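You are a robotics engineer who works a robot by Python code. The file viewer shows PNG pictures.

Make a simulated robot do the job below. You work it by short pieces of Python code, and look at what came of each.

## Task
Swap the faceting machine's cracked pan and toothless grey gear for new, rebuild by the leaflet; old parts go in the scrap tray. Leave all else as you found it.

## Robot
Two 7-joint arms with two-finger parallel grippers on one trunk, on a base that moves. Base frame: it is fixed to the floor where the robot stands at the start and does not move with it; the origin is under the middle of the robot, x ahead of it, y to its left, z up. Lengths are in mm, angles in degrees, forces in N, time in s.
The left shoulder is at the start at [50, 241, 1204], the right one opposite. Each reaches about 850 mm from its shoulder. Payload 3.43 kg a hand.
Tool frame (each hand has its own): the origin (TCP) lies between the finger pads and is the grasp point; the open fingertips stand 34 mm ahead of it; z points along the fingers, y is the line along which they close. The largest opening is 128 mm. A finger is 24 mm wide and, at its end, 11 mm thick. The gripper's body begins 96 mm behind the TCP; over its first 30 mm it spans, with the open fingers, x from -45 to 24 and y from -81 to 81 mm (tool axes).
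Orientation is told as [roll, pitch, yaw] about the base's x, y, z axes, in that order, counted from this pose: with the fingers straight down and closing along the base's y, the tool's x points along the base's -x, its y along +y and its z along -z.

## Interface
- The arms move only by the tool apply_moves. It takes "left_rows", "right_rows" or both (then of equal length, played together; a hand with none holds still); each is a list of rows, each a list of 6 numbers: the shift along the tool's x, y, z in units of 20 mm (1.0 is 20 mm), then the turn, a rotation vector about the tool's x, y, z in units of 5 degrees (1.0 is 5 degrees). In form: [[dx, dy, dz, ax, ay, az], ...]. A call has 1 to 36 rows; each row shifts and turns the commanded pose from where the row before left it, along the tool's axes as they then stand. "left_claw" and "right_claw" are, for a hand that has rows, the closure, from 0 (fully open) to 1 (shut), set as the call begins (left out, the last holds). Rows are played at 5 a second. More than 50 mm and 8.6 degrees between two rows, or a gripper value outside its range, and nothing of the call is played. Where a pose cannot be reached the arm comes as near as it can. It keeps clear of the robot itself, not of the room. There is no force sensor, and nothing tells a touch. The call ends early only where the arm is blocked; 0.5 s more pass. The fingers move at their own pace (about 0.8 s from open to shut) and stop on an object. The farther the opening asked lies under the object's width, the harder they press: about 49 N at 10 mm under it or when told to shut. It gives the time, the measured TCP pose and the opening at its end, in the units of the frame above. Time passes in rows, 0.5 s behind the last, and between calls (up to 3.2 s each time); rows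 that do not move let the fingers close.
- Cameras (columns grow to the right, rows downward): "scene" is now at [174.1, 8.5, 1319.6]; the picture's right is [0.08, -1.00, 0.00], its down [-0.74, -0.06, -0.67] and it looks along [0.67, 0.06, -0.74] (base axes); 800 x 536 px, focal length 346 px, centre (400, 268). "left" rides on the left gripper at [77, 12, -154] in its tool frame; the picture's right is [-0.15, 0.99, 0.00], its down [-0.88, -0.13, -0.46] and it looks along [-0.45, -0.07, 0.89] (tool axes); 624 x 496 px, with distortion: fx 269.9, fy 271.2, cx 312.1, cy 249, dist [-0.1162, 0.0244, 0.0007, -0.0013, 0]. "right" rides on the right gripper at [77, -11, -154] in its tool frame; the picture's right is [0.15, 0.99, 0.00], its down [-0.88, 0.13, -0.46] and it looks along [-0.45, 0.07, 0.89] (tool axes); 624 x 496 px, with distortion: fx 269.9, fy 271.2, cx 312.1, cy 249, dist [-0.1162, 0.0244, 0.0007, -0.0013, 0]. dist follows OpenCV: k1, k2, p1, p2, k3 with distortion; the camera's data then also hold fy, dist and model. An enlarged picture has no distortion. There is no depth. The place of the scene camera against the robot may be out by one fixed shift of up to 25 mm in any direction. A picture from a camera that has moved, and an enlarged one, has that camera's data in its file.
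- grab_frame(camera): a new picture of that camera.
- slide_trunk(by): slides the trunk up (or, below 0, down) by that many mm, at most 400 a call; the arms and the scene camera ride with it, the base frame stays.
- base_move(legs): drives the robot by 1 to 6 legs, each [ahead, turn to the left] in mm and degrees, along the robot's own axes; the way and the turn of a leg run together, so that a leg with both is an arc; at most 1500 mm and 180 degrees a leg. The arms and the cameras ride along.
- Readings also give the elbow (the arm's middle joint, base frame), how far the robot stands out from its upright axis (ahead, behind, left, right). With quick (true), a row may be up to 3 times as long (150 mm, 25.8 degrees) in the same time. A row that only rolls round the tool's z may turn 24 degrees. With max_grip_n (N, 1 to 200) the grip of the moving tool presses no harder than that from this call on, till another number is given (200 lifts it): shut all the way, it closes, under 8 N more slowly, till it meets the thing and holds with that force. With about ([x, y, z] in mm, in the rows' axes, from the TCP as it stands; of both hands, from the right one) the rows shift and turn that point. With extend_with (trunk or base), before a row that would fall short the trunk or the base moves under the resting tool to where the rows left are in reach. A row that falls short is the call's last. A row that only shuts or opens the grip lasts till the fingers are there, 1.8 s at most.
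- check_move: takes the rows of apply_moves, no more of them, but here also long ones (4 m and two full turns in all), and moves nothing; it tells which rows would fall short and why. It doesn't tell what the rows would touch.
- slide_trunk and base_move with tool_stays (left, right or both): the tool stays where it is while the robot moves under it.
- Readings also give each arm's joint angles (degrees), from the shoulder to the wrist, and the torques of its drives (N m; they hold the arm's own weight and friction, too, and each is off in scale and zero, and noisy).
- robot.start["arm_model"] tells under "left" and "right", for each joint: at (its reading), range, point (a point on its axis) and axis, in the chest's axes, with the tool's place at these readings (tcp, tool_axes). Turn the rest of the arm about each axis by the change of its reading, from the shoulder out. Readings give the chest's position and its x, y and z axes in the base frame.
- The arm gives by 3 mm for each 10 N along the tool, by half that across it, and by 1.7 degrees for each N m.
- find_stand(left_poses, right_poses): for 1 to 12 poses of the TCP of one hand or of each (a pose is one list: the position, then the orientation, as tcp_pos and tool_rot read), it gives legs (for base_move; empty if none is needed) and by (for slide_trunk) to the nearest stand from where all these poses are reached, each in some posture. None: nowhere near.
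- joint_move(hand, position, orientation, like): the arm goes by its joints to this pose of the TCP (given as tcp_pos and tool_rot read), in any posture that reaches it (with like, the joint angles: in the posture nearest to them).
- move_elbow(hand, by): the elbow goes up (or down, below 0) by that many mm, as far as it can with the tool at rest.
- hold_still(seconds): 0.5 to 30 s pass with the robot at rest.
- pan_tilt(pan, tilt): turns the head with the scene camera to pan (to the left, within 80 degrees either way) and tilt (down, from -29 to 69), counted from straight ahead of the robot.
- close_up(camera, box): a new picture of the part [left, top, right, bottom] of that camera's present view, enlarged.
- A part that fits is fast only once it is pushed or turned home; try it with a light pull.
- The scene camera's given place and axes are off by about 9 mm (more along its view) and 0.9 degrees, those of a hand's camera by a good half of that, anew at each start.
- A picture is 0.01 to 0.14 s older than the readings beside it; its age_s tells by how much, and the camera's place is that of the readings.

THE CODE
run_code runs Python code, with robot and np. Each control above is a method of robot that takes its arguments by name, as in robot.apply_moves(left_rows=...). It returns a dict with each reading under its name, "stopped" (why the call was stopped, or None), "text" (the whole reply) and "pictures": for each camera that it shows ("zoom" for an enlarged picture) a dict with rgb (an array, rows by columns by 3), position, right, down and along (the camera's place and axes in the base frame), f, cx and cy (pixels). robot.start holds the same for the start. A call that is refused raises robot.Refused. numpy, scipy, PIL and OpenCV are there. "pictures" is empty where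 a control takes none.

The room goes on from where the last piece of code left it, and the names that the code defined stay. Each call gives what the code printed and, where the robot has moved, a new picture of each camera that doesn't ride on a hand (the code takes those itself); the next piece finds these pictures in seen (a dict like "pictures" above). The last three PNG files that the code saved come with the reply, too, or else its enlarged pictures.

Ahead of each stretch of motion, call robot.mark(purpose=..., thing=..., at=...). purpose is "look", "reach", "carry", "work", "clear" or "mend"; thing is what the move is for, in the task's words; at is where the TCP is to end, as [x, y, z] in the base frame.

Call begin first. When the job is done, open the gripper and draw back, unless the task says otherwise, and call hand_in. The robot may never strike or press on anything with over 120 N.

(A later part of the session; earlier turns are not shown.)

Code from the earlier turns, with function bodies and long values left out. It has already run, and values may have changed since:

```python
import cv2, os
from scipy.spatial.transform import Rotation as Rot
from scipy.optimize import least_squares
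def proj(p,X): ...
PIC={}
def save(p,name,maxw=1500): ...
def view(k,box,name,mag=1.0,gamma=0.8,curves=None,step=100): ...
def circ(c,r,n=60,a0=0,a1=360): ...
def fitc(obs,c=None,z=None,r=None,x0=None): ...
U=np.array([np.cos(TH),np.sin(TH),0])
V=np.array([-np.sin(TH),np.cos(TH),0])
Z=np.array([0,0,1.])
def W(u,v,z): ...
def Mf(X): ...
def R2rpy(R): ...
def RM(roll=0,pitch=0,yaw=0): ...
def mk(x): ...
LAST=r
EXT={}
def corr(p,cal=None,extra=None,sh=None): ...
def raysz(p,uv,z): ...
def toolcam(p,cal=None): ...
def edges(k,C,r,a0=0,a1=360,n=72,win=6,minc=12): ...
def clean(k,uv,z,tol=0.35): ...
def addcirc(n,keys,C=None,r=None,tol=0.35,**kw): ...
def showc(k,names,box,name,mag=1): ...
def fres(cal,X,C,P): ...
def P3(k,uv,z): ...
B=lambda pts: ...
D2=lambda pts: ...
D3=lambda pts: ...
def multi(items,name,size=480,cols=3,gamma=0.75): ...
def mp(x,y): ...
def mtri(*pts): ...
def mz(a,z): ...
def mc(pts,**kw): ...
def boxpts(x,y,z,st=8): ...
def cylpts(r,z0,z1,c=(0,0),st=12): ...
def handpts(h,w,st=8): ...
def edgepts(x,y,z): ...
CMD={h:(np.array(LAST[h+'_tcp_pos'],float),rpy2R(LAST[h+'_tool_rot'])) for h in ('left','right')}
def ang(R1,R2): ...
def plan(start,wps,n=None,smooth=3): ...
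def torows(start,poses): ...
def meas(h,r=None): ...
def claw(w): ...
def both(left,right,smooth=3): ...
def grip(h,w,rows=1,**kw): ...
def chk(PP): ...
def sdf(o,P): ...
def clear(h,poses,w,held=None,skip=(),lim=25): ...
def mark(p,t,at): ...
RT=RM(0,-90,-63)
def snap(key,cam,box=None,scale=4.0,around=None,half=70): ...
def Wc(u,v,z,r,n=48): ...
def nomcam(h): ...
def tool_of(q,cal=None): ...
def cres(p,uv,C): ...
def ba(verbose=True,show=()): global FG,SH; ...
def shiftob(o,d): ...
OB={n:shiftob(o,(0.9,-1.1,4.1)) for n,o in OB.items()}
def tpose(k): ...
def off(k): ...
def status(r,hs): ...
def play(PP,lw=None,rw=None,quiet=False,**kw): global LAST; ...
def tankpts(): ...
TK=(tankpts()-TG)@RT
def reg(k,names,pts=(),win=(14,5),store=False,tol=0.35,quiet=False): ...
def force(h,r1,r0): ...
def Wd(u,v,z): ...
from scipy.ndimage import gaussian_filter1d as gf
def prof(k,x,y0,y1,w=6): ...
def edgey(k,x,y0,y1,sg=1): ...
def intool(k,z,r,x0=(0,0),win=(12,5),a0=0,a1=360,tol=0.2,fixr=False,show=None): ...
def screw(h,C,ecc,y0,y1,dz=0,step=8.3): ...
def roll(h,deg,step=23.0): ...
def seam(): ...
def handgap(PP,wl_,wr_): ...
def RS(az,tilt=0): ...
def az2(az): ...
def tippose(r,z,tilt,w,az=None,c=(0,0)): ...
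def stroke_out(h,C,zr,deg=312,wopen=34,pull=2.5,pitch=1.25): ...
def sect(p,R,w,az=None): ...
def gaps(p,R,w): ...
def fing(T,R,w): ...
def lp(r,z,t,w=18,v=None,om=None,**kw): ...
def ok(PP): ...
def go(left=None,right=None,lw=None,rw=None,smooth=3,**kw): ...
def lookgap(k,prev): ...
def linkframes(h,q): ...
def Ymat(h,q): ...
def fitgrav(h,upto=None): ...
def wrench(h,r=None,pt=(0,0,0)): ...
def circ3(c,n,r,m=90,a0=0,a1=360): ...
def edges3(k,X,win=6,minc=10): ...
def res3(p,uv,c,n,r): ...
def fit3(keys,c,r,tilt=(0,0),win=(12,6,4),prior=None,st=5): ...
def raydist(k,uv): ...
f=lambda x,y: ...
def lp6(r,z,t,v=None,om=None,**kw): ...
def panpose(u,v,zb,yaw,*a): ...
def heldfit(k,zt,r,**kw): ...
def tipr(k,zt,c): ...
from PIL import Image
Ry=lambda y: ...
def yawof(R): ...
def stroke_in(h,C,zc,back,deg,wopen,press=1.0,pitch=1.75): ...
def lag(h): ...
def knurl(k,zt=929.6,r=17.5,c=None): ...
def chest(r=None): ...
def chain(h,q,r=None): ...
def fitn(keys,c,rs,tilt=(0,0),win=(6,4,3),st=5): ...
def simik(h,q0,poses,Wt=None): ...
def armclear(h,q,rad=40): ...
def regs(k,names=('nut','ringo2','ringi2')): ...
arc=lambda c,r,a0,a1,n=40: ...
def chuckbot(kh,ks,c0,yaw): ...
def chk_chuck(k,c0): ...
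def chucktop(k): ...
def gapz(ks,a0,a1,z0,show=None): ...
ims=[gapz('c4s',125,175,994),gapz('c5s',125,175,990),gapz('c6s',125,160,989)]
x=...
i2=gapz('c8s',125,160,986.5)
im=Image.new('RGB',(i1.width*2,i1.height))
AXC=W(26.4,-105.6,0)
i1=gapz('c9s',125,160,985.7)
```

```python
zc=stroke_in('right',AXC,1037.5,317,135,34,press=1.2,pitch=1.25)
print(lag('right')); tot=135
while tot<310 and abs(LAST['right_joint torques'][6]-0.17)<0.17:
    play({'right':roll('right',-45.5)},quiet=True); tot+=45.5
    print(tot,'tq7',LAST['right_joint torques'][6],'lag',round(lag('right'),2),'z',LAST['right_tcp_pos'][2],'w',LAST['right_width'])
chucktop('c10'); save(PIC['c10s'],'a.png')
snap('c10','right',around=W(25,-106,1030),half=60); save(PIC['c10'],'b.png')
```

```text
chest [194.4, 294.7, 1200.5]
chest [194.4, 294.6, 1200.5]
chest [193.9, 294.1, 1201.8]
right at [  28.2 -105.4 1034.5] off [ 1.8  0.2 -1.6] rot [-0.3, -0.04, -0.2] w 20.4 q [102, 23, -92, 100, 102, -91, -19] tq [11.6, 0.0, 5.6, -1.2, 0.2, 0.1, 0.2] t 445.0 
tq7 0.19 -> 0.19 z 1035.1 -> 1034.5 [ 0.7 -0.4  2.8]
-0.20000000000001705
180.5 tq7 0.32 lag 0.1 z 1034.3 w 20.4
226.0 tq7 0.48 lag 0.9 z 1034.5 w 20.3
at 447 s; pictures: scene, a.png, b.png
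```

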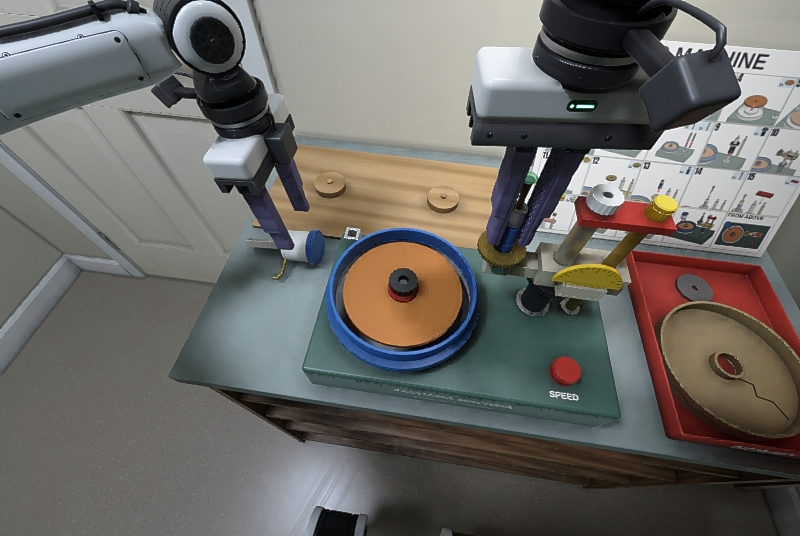

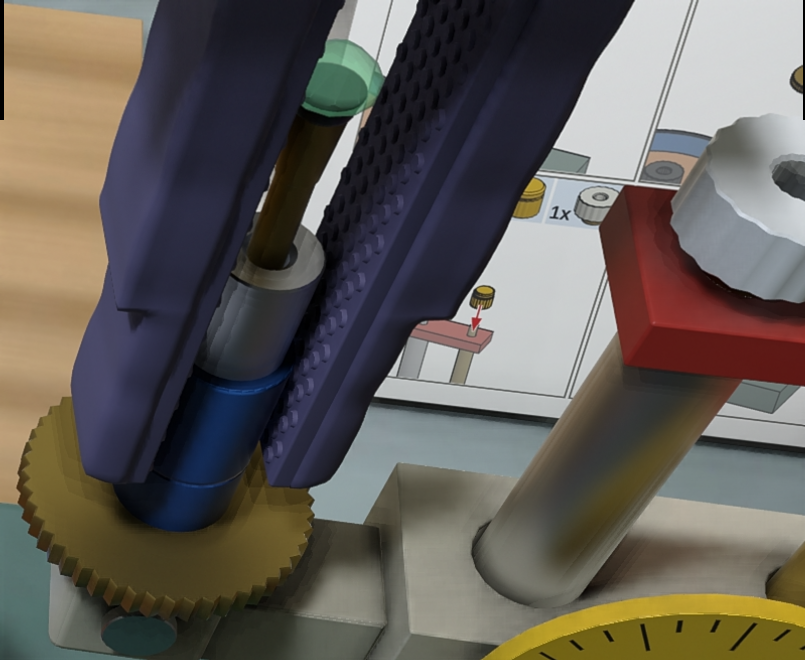

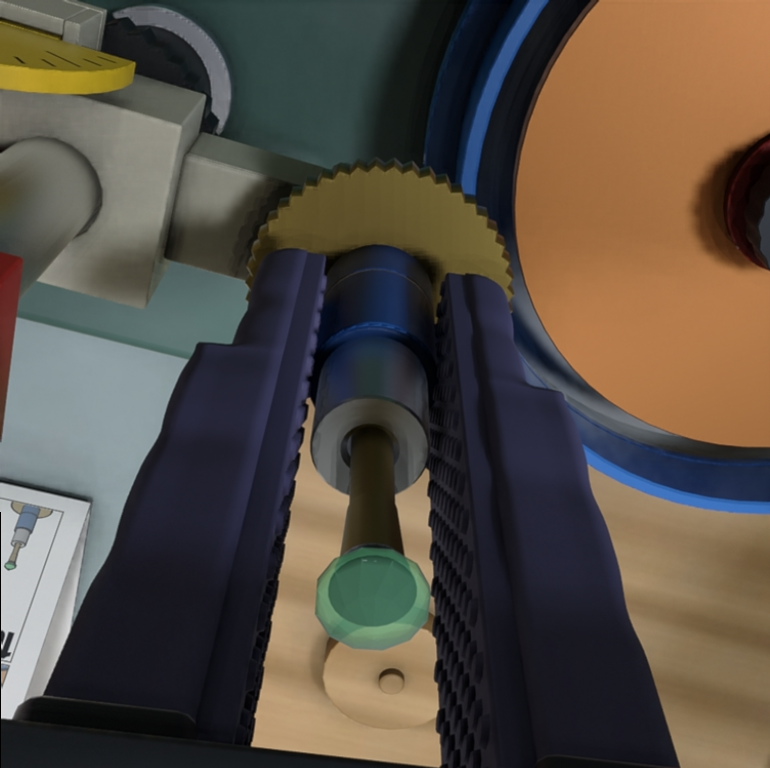

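```python
y0=yawof(CMD['right'][1])
play({'right':[(CMD['right'][0],Ry(y0-x)) for x in (4,9,14)]})
print('tq7',LAST['right_joint torques'][6],'lag',round(lag('right'),2))
chucktop('c11'); snap('c11','right',around=W(25,-106,1030),half=60)
a=view('c10',[290,520,460,680],None,4,0.8); b=view('c11',[290,520,460,680],None,4,0.8)
a2=view('c10s',[270,20,410,140],None,4.85,0.8); b2=view('c11s',[270,20,410,140],None,4.85,0.8)
im=Image.new('RGB',(a.width*2,a.height+a2.height)); im.paste(a,(0,0)); im.paste(b,(a.width,0)); im.paste(a2,(0,a.height)); im.paste(b2,(a.width,a.height)); im.save('a.png')
gapz('c10s',130,230,984.8); gapz('c11s',130,230,984.8).save('b.png')
```

```text
right at [  27.2 -105.3 1034.3] off [ 0.8  0.3 -1.8] rot [-0.26, 0.34, 0.5] w 20.4 q [108, 22, -99, 100, 106, -86, 84] tq [11.9, 1.5, 6.2, -2.7, 0.1, -0.0, 0.5] t 448.0 
tq7 0.47 lag 0.5
c10s gear [  27.6 -106.2  984. ] bottom z 985.46 34 0.54
c11s gear [  27.5 -106.2  984. ] bottom z 985.49 40 0.62
at 448 s; pictures: scene, a.png, b.png
```

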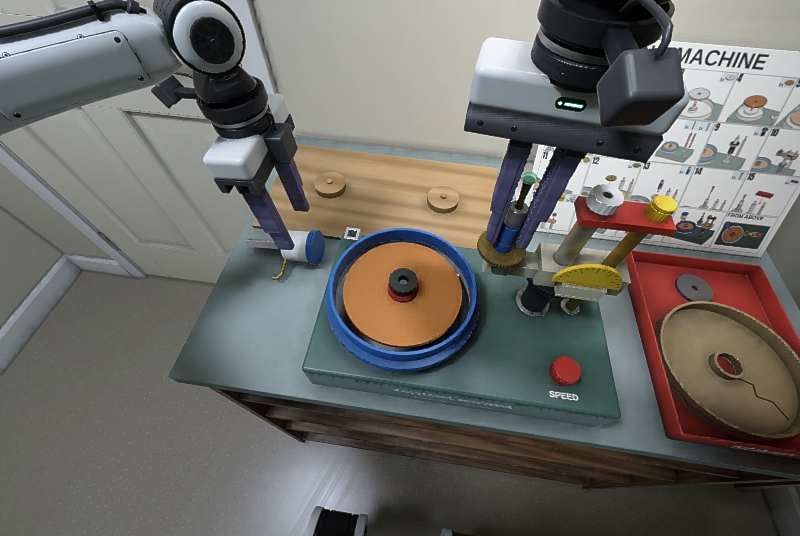

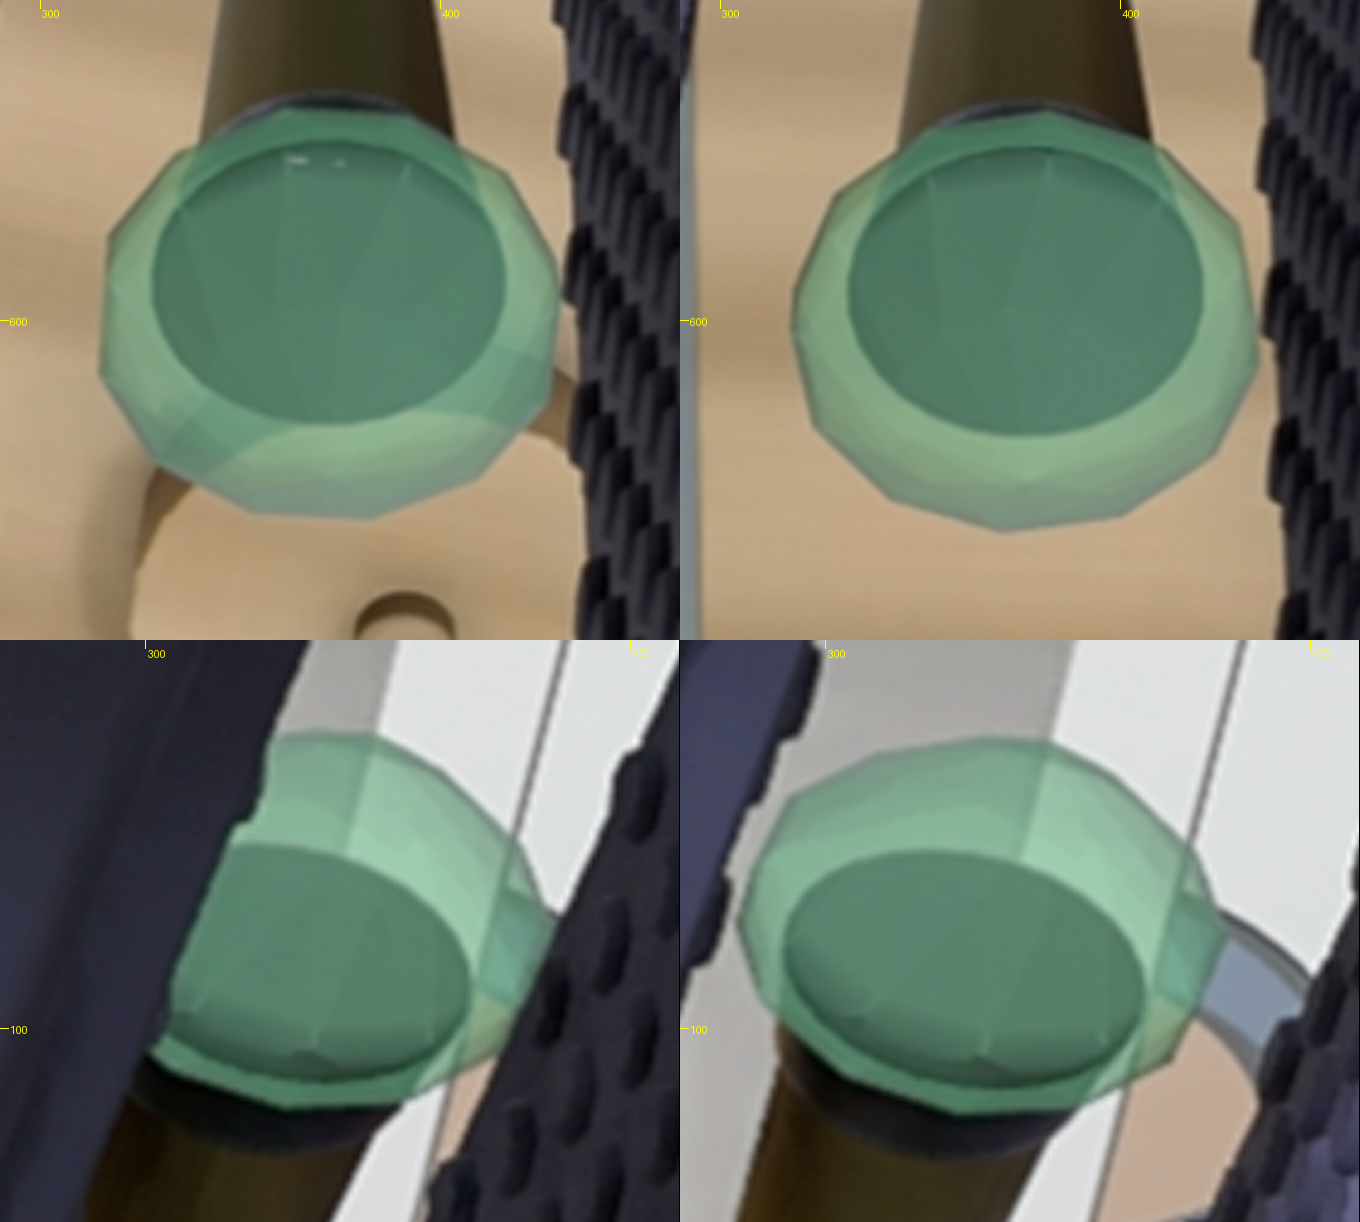

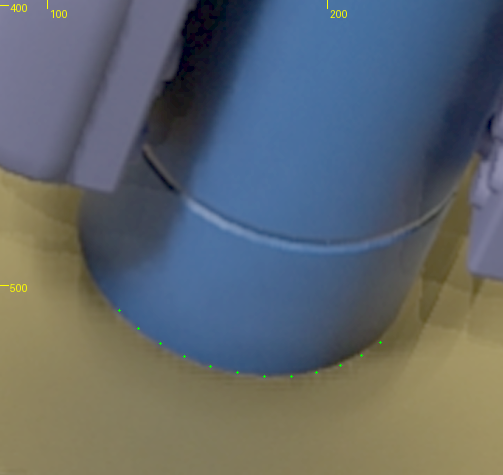

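```python
for k in ('l3','l4','l5','l6','l7','l8','t1'):
    if k in PIC: print(k,PIC[k]['rgb'].shape,Mf(PIC[k]['cmd'][0]) if 'cmd' in PIC[k] else None,PIC[k].get('w'),k in EXT)
print(TK.min(0),TK.max(0))
snap('t2','left',around=W(102,200,825),half=100)
ims=[Image.fromarray(PIC[k]['rgb']) for k in ('l4','l6','l7','l8')]; ims=[i.resize((int(i.width*640/i.height),640)) for i in ims]
im=Image.new('RGB',(max(ims[0].width+ims[1].width,ims[2].width+ims[3].width),1280))
im.paste(ims[0],(0,0)); im.paste(ims[1],(ims[0].width,0)); im.paste(ims[2],(0,640)); im.paste(ims[3],(ims[2].width,640)); save(np.array(im),'a.png')
```

```text
l3 (1174, 1440, 3) [ 77.1 106.6 963.9] 72.1 False
l4 (1174, 1440, 3) [ 77.1 106.6 963.9] 49.0 False
l5 (1174, 1440, 3) [ 77.1 106.6 973.9] 49.0 False
l6 (1373, 1498, 3) [  77.1  106.6 1005.9] 49.0 False
l7 (1036, 1258, 3) [ 99.9 187.4 845. ] 49.0 False
l8 (1036, 1258, 3) [ 99.9 187.4 843.8] 63.9 False
t1 (918, 946, 3) [102.4 187.4 909.8] 66.1 False
[-30.5 -56.4  -8.4] [94.5 28.4 48.5]
at 448 s; pictures: a.png
```

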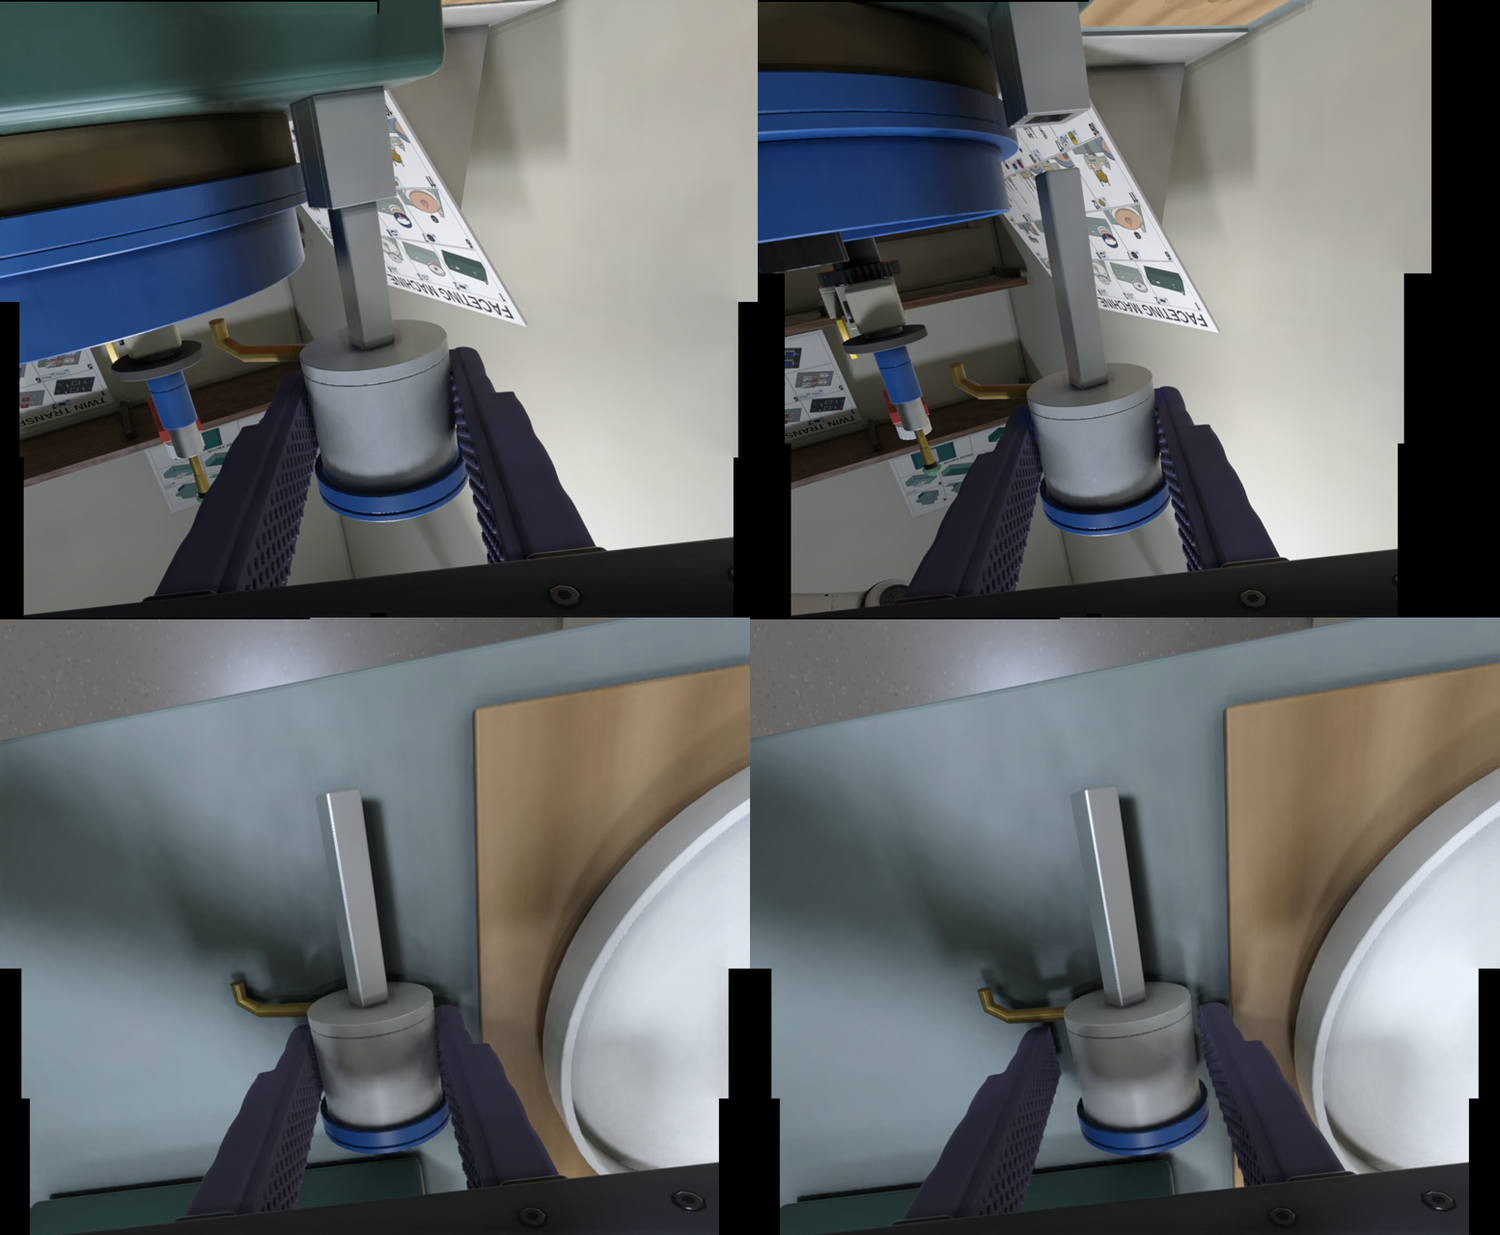

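```python
def tc(k):
    q=dict(toolcam(PIC[k])); q['cam']='none'; q['key']='_t'; return q
# model frame: origin on the axis at the socket's floor level, axes as the machine's when seated
def tankmodel(L=77.0,H=46.0,Rb=25.4,hw=6.0):
    M_={}
    for i,(a,b) in enumerate([(1,1),(-1,1),(-1,-1),(1,-1)]): M_['e%d'%i]=np.array([[a*hw,b*hw,z] for z in np.linspace(0,L,12)])
    t=np.radians(np.arange(0,360,10))
    M_['bot']=np.stack([Rb*np.cos(t),Rb*np.sin(t),L+0*t],1); M_['lid']=np.stack([28.4*np.cos(t),28.4*np.sin(t),124.6+0*t],1)
    M_['noz']=np.array([[-42,-42,L-10.]])
    return M_
RMm=np.stack([U,V,Z],1)
Rt0=RT.T@RMm; t0=np.array([94.5,0,20.5])
def overlay(k,Rm,tm,box,mag,M_=None,extra=()):
    PIC['_t']=tc(k); M_=M_ or tankmodel()
    return view('_t',box,None,mag,0.7,[P_@Rm.T+tm for P_ in M_.values()]+list(extra),step=50)
a=overlay('l7',Rt0,t0,[370,260,800,940],1.6); b=overlay('l6',Rt0,t0,[380,230,860,1180],1.15)
im=Image.new('RGB',(a.width+b.width,max(a.height,b.height))); im.paste(a,(0,0)); im.paste(b,(a.width,0)); im.save('a.png')
```

```text
at 448 s; pictures: a.png
```

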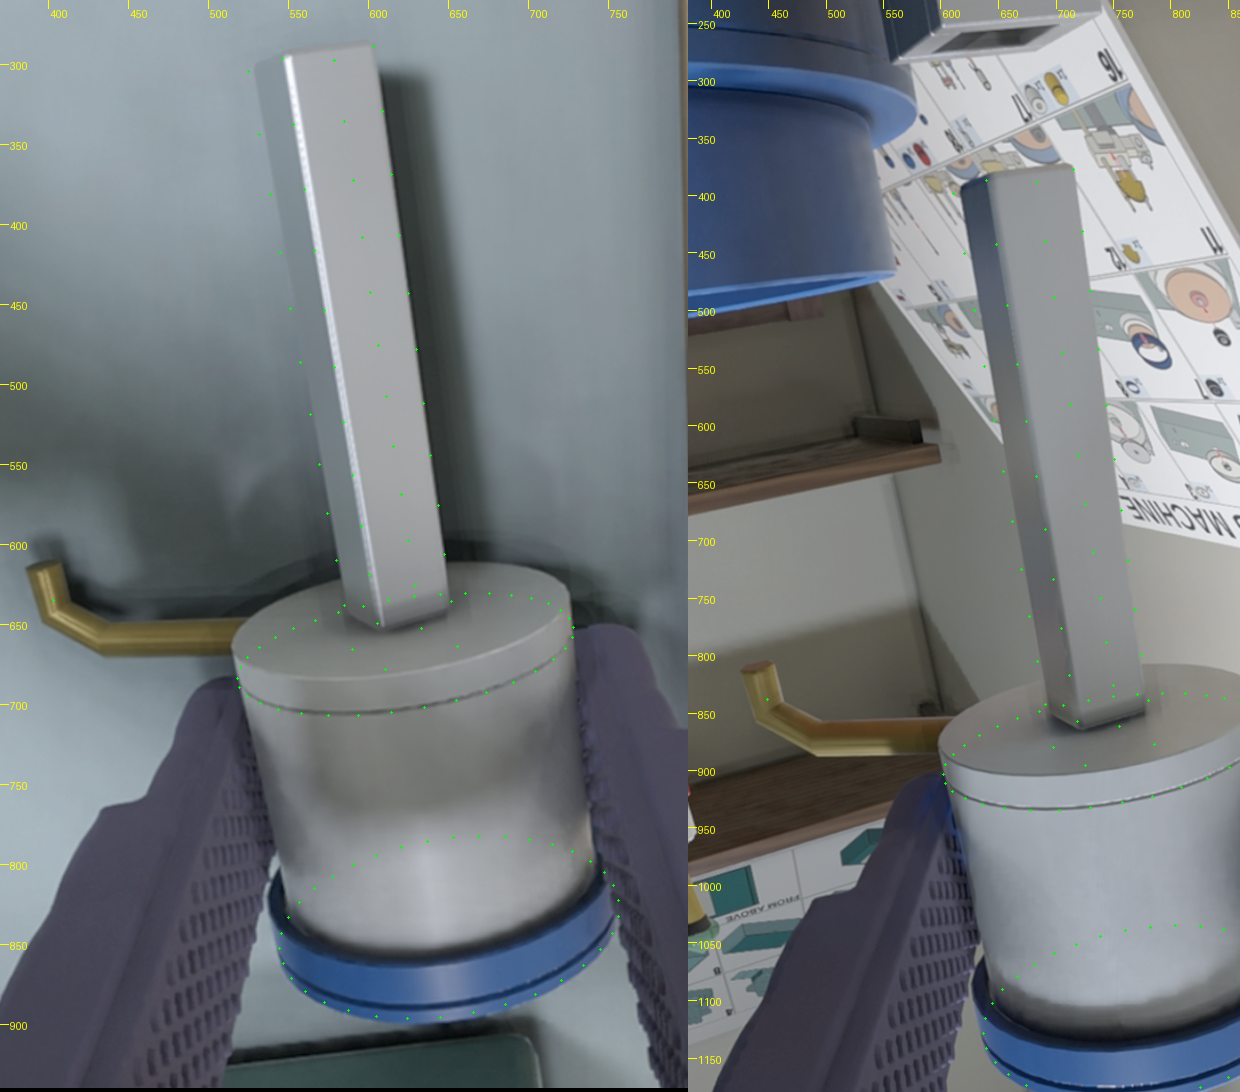

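```python
def ray(p,uv): 
    d=p['along']+(uv[0]-p['cx'])/p['f']*p['right']+(uv[1]-p['cy'])/p['f']*p['down']; return d/np.linalg.norm(d)
def line_edges(p,X,win,minc=6):
    im=p['rgb'].astype(np.float32); uv=proj(p,X); tg=np.gradient(uv,axis=0); nr=np.stack([tg[:,1],-tg[:,0]],1); nr/=np.linalg.norm(nr,axis=1)[:,None]
    s=np.arange(-win,win+.01,0.25); idx=[];out=[];N=[]
    for j,(a,m) in enumerate(zip(uv,nr)):
        if not (win+3<a[0]<im.shape[1]-win-3 and win+3<a[1]<im.shape[0]-win-3): continue
        tt=np.array([-m[1],m[0]]); prof=0
        for o in (-2,-1,0,1,2):
            Pp=(a+np.outer(s,m)+o*tt).astype(np.float32); prof=prof+cv2.remap(im,Pp[None,:,0],Pp[None,:,1],cv2.INTER_LINEAR)[0]/5
        g=np.linalg.norm(gf(prof,3,axis=0,order=1,mode='nearest'),axis=1)*4; i=int(np.argmax(g))
        if 2<i<len(s)-3 and g[i]>minc/2: idx.append(j); out.append(a+s[i]*m); N.append(m)
    return np.array(idx,int),np.array(out).reshape(-1,2),np.array(N).reshape(-1,2)
TP={'hw':5.9,'bev':0.8,'Rb':25.4,'zb':71.0,'Rl':28.4,'zl':124.6,'noz':None}
def tankcurves(cam_m,P_=TP,zmin=3):
    """visible curves in the model frame, for a camera at cam_m"""
    az=np.arctan2(cam_m[1],cam_m[0]); sd=np.array([-np.sin(az),np.cos(az),0]); h=P_['hw']-P_['bev']; C={}
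    K=np.array([[a*h,b*h,0] for a,b in [(1,1),(-1,1),(-1,-1),(1,-1)]])
    for s in (1,-1):
        k=K[np.argmax(s*K@sd)]+s*P_['bev']*sd; C['p%d'%s]=np.array([k+[0,0,z] for z in np.linspace(zmin,58,14)])
        d=np.linalg.norm(cam_m[:2]); t=az+s*np.arccos(P_['Rb']/d); C['b%d'%s]=np.array([[P_['Rb']*np.cos(t),P_['Rb']*np.sin(t),z] for z in np.linspace(73,86,5)])
    t=az+np.radians(np.linspace(-70,70,20)); C['bot']=np.stack([P_['Rb']*np.cos(t),P_['Rb']*np.sin(t),P_['zb']+0*t],1); C['lid']=np.stack([P_['Rl']*np.cos(t),P_['Rl']*np.sin(t),P_['zl']+0*t],1)
    t=az+np.radians(np.r_[np.linspace(115,150,6)]); C['bot2']=np.stack([P_['Rb']*np.cos(t),P_['Rb']*np.sin(t),P_['zb']+0*t],1)
    t=az-np.radians(np.r_[np.linspace(115,150,6)]); C['bot3']=np.stack([P_['Rb']*np.cos(t),P_['Rb']*np.sin(t),P_['zb']+0*t],1)
    for n_,t_ in (((1,0),(0,1)),((-1,0),(0,1)),((0,1),(1,0)),((0,-1),(1,0))):
        if np.dot(n_,cam_m[:2])>20: C['end%s'%(n_,)]=np.array([[*(np.array(n_)*(P_['hw']-.3)+s*np.array(t_)),0.1] for s in np.linspace(-3.5,3.5,4)])
    return C
def nozfind(p,uv0,w=22):
    """tip of the brass nozzle: the end of the brass blob nearest to the post's end"""
    x0,y0=int(uv0[0]-w),int(uv0[1]-w); a=p['rgb'][y0:y0+2*w,x0:x0+2*w].astype(float); m=(a[...,0]-a[...,2])/(a.sum(2)+1)>0.06
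    return m,(x0,y0)
def tankfit(p,Rm,tm,noz=None,wins=(10,5,3),P_=TP,zmin=3):
    x=np.zeros(6); pose=lambda x:(Rm@Rot.from_rotvec(np.radians(x[3:])).as_matrix(),tm+x[:3])
    for w in wins:
        R_,t_=pose(x); C=tankcurves(R_.T@(p['position']-t_),P_,zmin); E={n:line_edges(p,X@R_.T+t_,w) for n,X in C.items()}
        def res(y):
            R_,t_=pose(y); r=[((proj(p,C[n][i]@R_.T+t_)-e)*N).sum(1) for n,(i,e,N) in E.items() if len(i)]
            if noz is not None: r.append(1.5*(proj(p,R_@P_['noz']+t_)[0]-noz))
            else: r.append([y[5]*3])
            return np.concatenate(r+[y/np.array([5,5,5,3,3,10])])
        s=least_squares(res,x,loss='soft_l1',f_scale=0.8); x=s.x
    R_,t_=pose(x); print('fit',x.round(2).tolist(),{n:(len(i),round(float(np.median(((proj(p,C[n][i]@R_.T+t_)-e)*N).sum(1))),1)) for n,(i,e,N) in E.items() if len(i)})
    return R_,t_,[X@R_.T+t_ for X in C.values()]
p7=tc('l7'); R7,t7,C7=tankfit(p7,Rt0,t0); print(t7)
p6=tc('l6'); R6,t6,C6=tankfit(p6,Rt0,t0); print(t6)
PIC['_t']=p7; a=view('_t',[370,260,800,940],None,1.6,0.7,C7,step=50); a2=view('_t',[370,590,440,680],None,6,0.7,step=10)
b2=view('t2',[190,410,260,500],None,6,0.7,step=10)
im=Image.new('RGB',(a.width+a2.width,a.height)); im.paste(a,(0,0)); im.paste(a2,(a.width,0)); im.paste(b2,(a.width,545)); im.save('a.png')
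```

```text
fit [-0.11, 0.44, -0.83, 0.07, -0.27, -0.18] {'p1': (12, 0.3), 'b1': (5, -1.2), 'p-1': (14, -0.3), 'b-1': (4, 1.7), 'bot': (19, -0.0), 'lid': (20, 0.4), 'bot2': (6, 0.9), 'bot3': (6, -1.3), 'end(-1, 0)': (1, -1.4), 'end(0, 1)': (4, -2.3)}
[94.4  0.4 19.7]
fit [0.67, 0.64, -4.43, 1.71, 0.5, 1.42] {'p1': (14, -0.3), 'b1': (5, -2.1), 'p-1': (13, 0.3), 'b-1': (1, 0.9), 'bot': (20, -0.3), 'lid': (20, 0.1), 'end(-1, 0)': (4, 0.5), 'end(0, 1)': (4, -1.3)}
[95.2  0.6 16.1]
at 448 s; pictures: a.png
```

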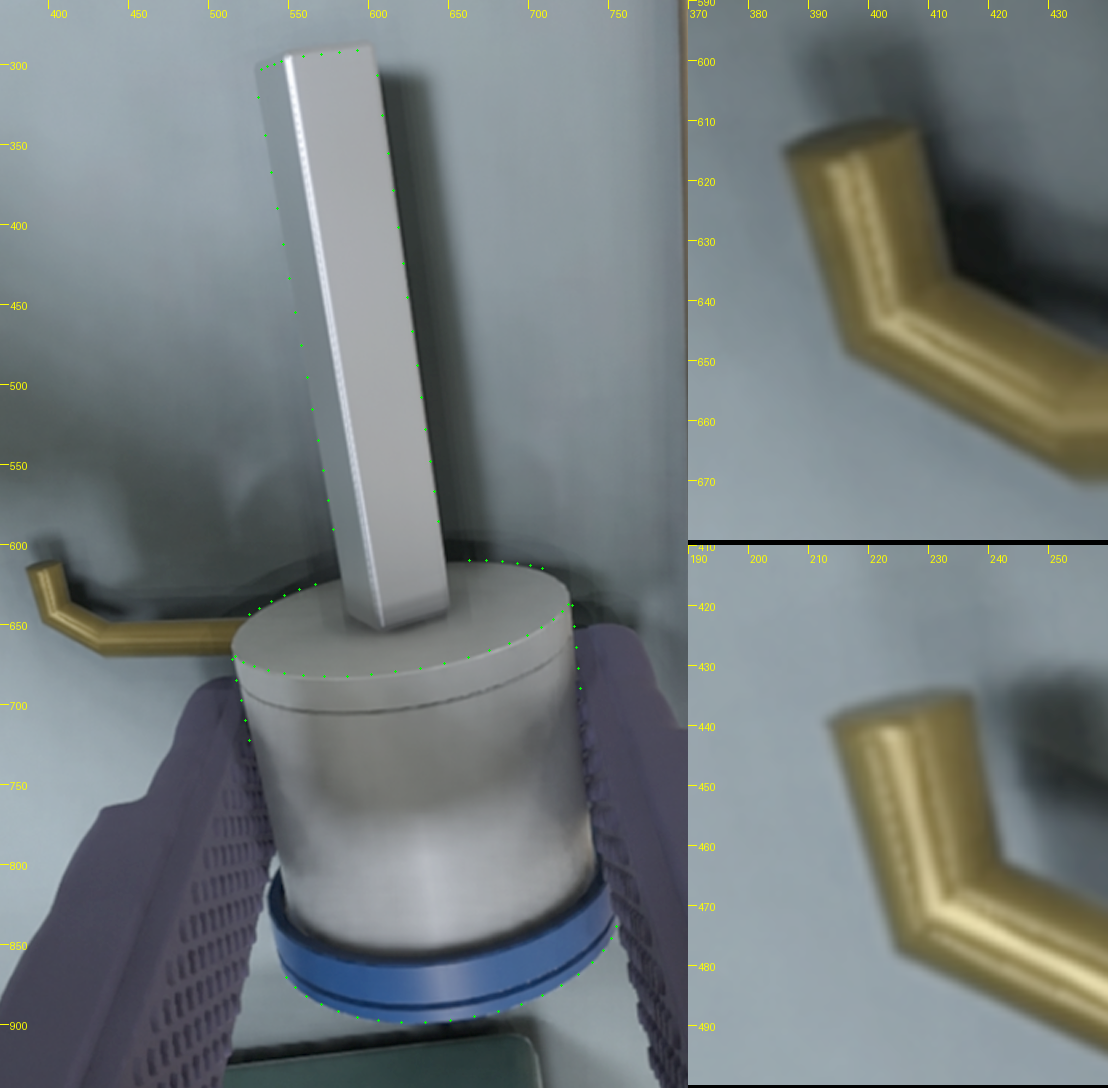

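```python
TP.update(Rb=25.0,hw=6.0,bev=0.8)
R7,t7,C7=tankfit(p7,Rt0,t0); print(t7)
o=Rt0.T@(p7['position']-t7); d=Rt0.T@ray(p7,(397,613)); nrm=np.array([1,-1,0.]); s=-(o@nrm)/(d@nrm); TP['noz']=o+s*d; print('nozzle tip',TP['noz'],np.hypot(*TP['noz'][:2]))
R6,t6,C6=tankfit(p6,Rt0,t0); print(t6)
T8,R8=PIC['l8']['tool']; p2=corr(PIC['t2'])
Rw=R8@Rt0; tw=T8+R8@t7+Wd(2.5,0,0)
R2,t2,C2=tankfit(p2,Rw,tw,noz=np.array([225,437.]),wins=(16,8,4))
print('post end',Mf(t2),'grip point on axis',Mf(t2+94.5*R2[:,2]),'axis',np.round([R2[:,2]@U,R2[:,2]@V,R2[2,2]],3))
T,R_=tpose('t2'); print('tool',Mf(T),'cmd',Mf(CMD['left'][0]),'axis pt in tool',(R_.T@(t2+94.5*R2[:,2]-T)).round(1),'rot vs held',np.degrees(Rot.from_matrix((R_@Rt0).T@R2).as_rotvec()).round(1))
view('t2',[180,50,660,760],'a.png',1.5,0.7,C2+[(R2@TP['noz']+t2)[None]])
```

```text
fit [-0.0, 0.47, -1.64, 0.44, -0.13, 0.48] {'p1': (12, -0.5), 'b1': (5, -0.0), 'p-1': (14, 0.2), 'b-1': (5, -0.0), 'bot': (20, -0.1), 'lid': (20, 0.5), 'bot2': (6, 0.9), 'bot3': (6, -1.2), 'end(-1, 0)': (2, -1.9), 'end(0, 1)': (4, -1.3)}
[94.5  0.5 18.9]
nozzle tip [-42.  -42.   60.7] 59.358754422944976
fit [0.64, 0.7, -4.89, 2.01, 0.44, 4.45] {'p1': (14, -0.2), 'b1': (5, -0.9), 'p-1': (13, 0.2), 'b-1': (5, 1.2), 'bot': (20, -0.1), 'lid': (19, -0.0), 'end(-1, 0)': (4, 1.0), 'end(0, 1)': (4, -1.7)}
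[95.1  0.7 15.6]
fit [-0.71, -0.78, 0.98, -0.64, 0.1, -6.48] {'p1': (14, -0.3), 'b1': (5, 0.1), 'p-1': (14, 0.3), 'b-1': (5, 0.1), 'bot': (20, -0.1), 'lid': (20, 0.8), 'bot2': (6, 0.7), 'bot3': (6, -0.7), 'end(-1, 0)': (2, -1.9), 'end(0, 1)': (4, -2.0)}
post end [102.2 278.6 818.4] grip point on axis [102.6 184.5 827. ] axis [ 0.  -1.   0.1]
tool [101.7 185.1 909.3] cmd [102.4 187.4 909.8] axis pt in tool [ 6.3  1.2 82. ] rot vs held [-0.5  0.1 -6.4]
at 448 s; pictures: a.png
```

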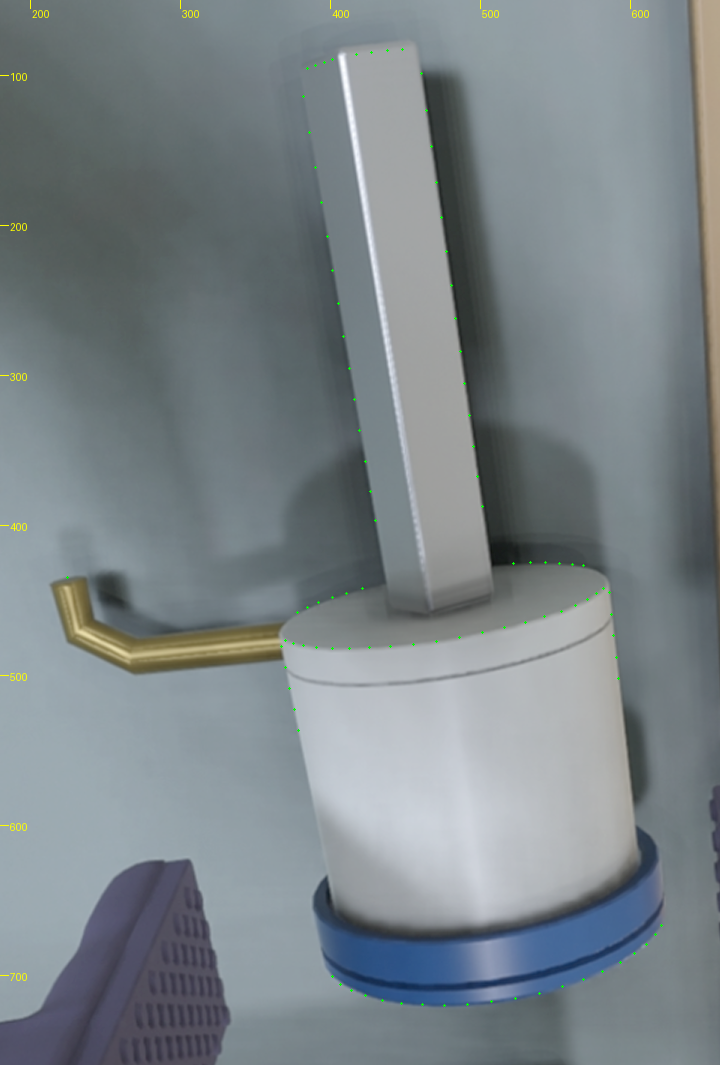

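```python
OB['chuck']=('c',(25.9,-106.5),11,(984,1090)); 
pr,Rr=CMD['right']; pl,Rl=CMD['left']
g=pl+Rl@[6.3,0.7,62.6]; print(Mf(g))
wr=[(pr+1.5*Z+Rr@[30,0,-4],Rr,12),(W(-70,-112,1062),Rr,26),(W(-110,-160,1085),Ry(-5),24)]
wl=[(g-Rl@[0,0,10],Rl,12),(g,Rl,4)]
PP=both(wl,wr); ok(PP); print(len(PP['left'])); clear('right',PP['right'],40,skip=('stud',)); clear('left',PP['left'],66,skip=('tank',)); print(min(handgap(PP,66,40)))
qs=simik('right',LAST['right_joint angles'],PP['right']); print(qs[-1].round())
mark('clear','chuck with dop',wr[-1][0])
play({'right':[(pr+1.5*Z,Rr)]},rw=40,quiet=True)
mark('reach','drip tank',g)
play(PP)
snap('t3','left',around=W(102,200,825),half=90); p3=tc('t3')
Rh=Rt0@Rot.from_euler('z',-6.4,degrees=True).as_matrix()
R3,t3,C3=tankfit(p3,Rh,t7,wins=(14,7,4)); print(t3,(t3+94.5*R3[:,2]).round(1))
PIC['_t']=p3; view('_t',[0,0,p3['rgb'].shape[1],p3['rgb'].shape[0]],'a.png',0.9,0.7,C3+[(R3@TP['noz']+t3)[None]])
chucktop('c12'); save(PIC['c12s'],'b.png')
```

```text
[103.1 188.8 846.9]
11
right clearance [(8.1, 'fing', 'chuck', 0), (10.4, 'fing', 'bar', 0), (13.4, 'fing', 'knobs', 0), (17.4, 'fing', 'mast', 0), (18.7, 'fing', 'gear', 0), (20.4, 'fing', 'protr', 3), (22.7, 'fing', 'carriage', 0)]
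left clearance [(3.5, 'fing', 'board', 10), (12.5, 'fing', 'table', 10)]
188
[117.  37. -90. 130. 117. -88.  98.]
left at [102.4 186.5 845.9] off [-0.8 -2.3 -1. ] rot [-0.2, 0.2, -0.12] w 66.1 q [68, 45, -81, 89, 79, -80, -48] tq [14.7, 2.6, 5.3, 1.4, 0.1, 0.1, -0.0] t 451.2 
right at [-108.7 -160.9 1085. ] off [ 1.3 -0.9  0. ] rot [0.29, -0.13, 0.0] w 40.4 q [117, 37, -90, 130, 116, -88, 98] tq [8.8, -0.7, 5.2, -3.2, 0.1, -0.1, 0.1] t 451.2 
fit [-0.41, -0.36, 1.34, -0.56, -0.07, 0.19] {'p1': (13, -0.2), 'b1': (5, 0.5), 'p-1': (14, 0.2), 'b-1': (5, -0.5), 'bot': (20, -0.0), 'lid': (20, 0.3), 'bot2': (6, 1.0), 'bot3': (6, -0.9), 'end(0, 1)': (4, -3.7)}
[94.1  0.1 20.2] [-0.4  0.5 19.4]
at 451 s; pictures: scene, a.png, b.png
```

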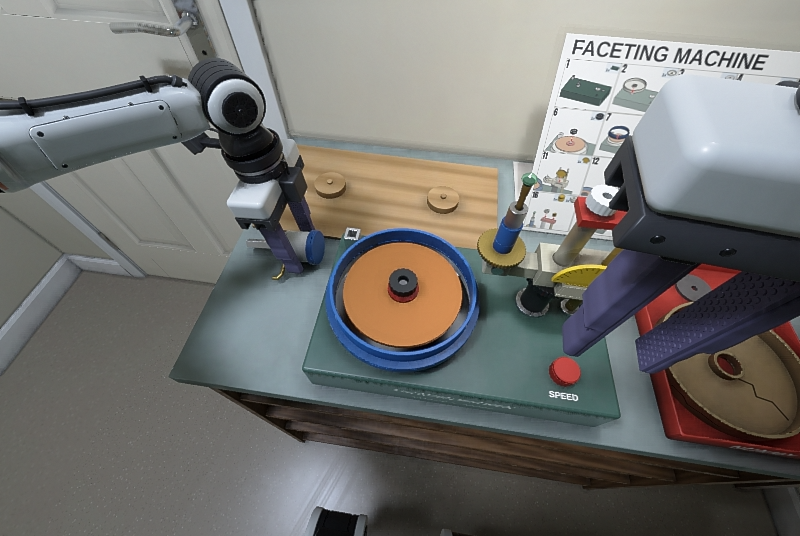

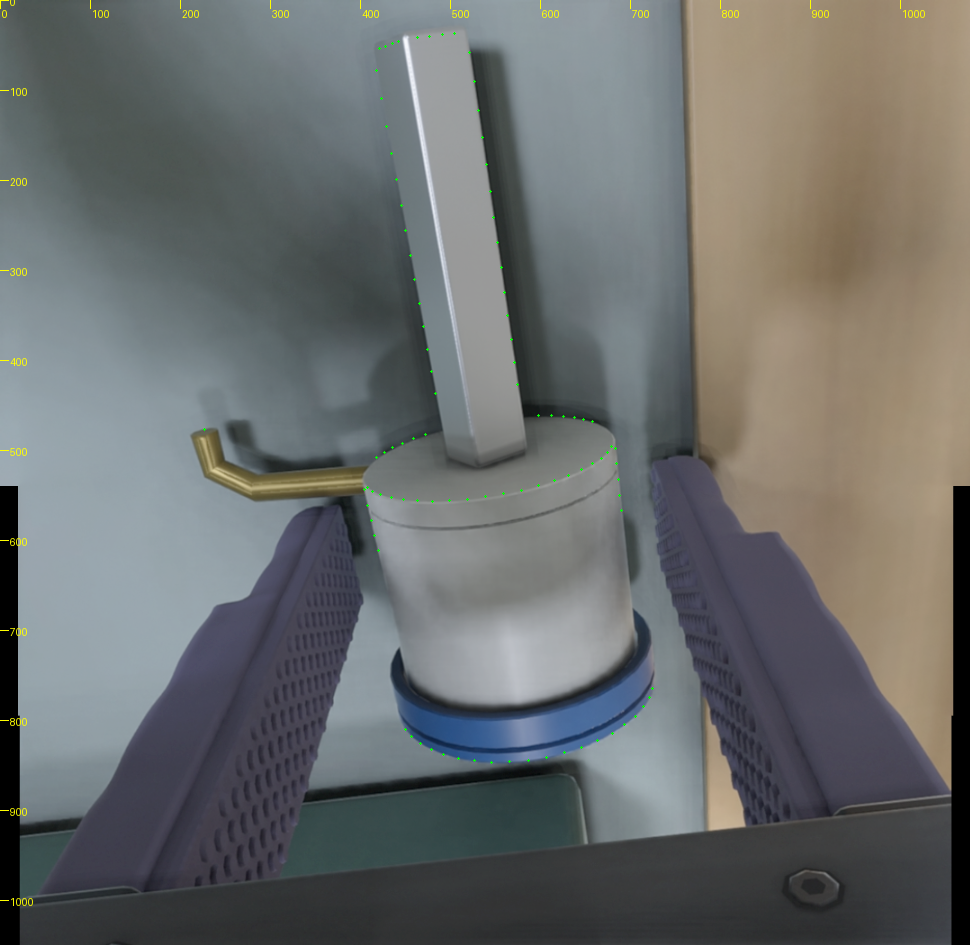

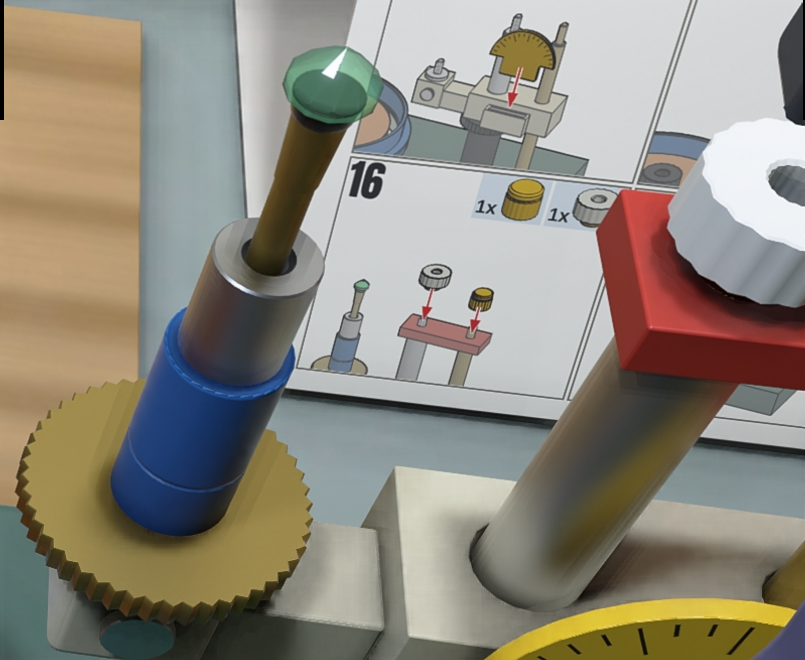

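```python
grip('left',0)
snap('t4','left',around=W(102,200,825),half=90); p4=tc('t4')
R4,t4,C4=tankfit(p4,R3,t3,wins=(10,6,4)); print(t4,(t4+94.5*R4[:,2]).round(1),'nozzle px',proj(p4,R4@TP['noz']+t4))
pl,Rl=CMD['left']
RT2=RM(0,-90,-56.6); tg=W(75.4,104.3,999)
wl=[(pl+12*Z,Rl,8),(W(102,187,890),Rl,20),(W(92,175,978),RM(0,-40,-78),28,7),(W(80,135,1016),RM(0,-76,-63),26,7),(tg+Wd(0,2,10),RT2,16,6),(tg,RT2,5)]
PP=both(wl,None); ok(PP); print(len(PP['left']))
TM=np.vstack(list(tankmodel().values())+[np.linspace([-18,-18,76],[-42,-42,72],6),[[-42,-42,60]]]); TK2=TM@R4.T+t4
clear('left',PP['left'][1:],49,TK2,skip=('tank',))
qs=simik('left',LAST['left_joint angles'],PP['left']); print(qs[-1].round(),min(armclear('left',q)[0] for q in qs))
clear('left',[(tg-35*Z,RT2)],66,skip=('tank',))
PIC['_t']=p4; uv=proj(p4,R4@TP['noz']+t4)[0]; a=view('_t',[uv[0]-35,uv[1]-30,uv[0]+35,uv[1]+60],None,6,0.7,[(R4@TP['noz']+t4)[None]],step=10)
k0='s2'; print([ (k,PIC[k]['rgb'].shape) for k in ('s1','s2','s3')])
def cropat(k,X,half,size=540):
    p=corr(PIC[k]); uv=proj(p,X)[0]; h=half*p['f']/((X-p['position'])@p['along']); return view(k,[uv[0]-h,uv[1]-h,uv[0]+h,uv[1]+h],None,size/2/h,0.8,[circ(W(25.4,-106.2,1045.9),8.85),circ(W(25.2,-106.5,984),27)])
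snap('c13','scene',[470,160,620,330],6); EXT['c13']=EXT['c12w'].copy()
b=cropat('s3',W(25,-125,1010),75,700); c=cropat('c13',W(25,-125,1010),75,700)
im=Image.new('RGB',(b.width+c.width,b.height)); im.paste(b,(0,0)); im.paste(c,(b.width,0)); im.save('b.png'); a.save('a.png')
```

```text
chest [194.3, 293.6, 1205.3]
left at [102.1 186.8 846.2] off [-1.  -2.  -0.7] rot [-0.1, 0.2, 0.28] w 48.8 q [69, 45, -82, 89, 79, -80, -47] tq [14.7, 2.5, 5.2, 1.2, 0.1, 0.0, 0.0] t 452.4 
fit [0.03, 0.08, 0.2, 0.24, -0.32, 0.12] {'p1': (12, -0.1), 'b1': (5, 0.4), 'p-1': (14, 0.1), 'b-1': (5, -0.2), 'bot': (20, 0.0), 'lid': (20, 0.4), 'bot2': (6, 0.9), 'bot3': (6, -0.9), 'end(0, 1)': (4, -3.7)}
[94.1  0.2 20.4] [-0.4 -0.1 19.6] nozzle px [[216.  469.7]]
21
left clearance [(6.7, 'held', 'socket', 19), (10.6, 'held', 'table', 0), (15.2, 'held', 'ring', 19), (15.5, 'fing', 'board', 0), (22.1, 'fing', 'table', 0), (22.5, 'held', 'pan', 19)]
[  10.   63.  -35.  112.  169.  -23. -115.] (130.6, 'tank')
left clearance []
[('s1', (2250, 3202, 3)), ('s2', (700, 905, 3)), ('s3', (1150, 1155, 3))]
at 452 s; pictures: scene, b.png, a.png
```

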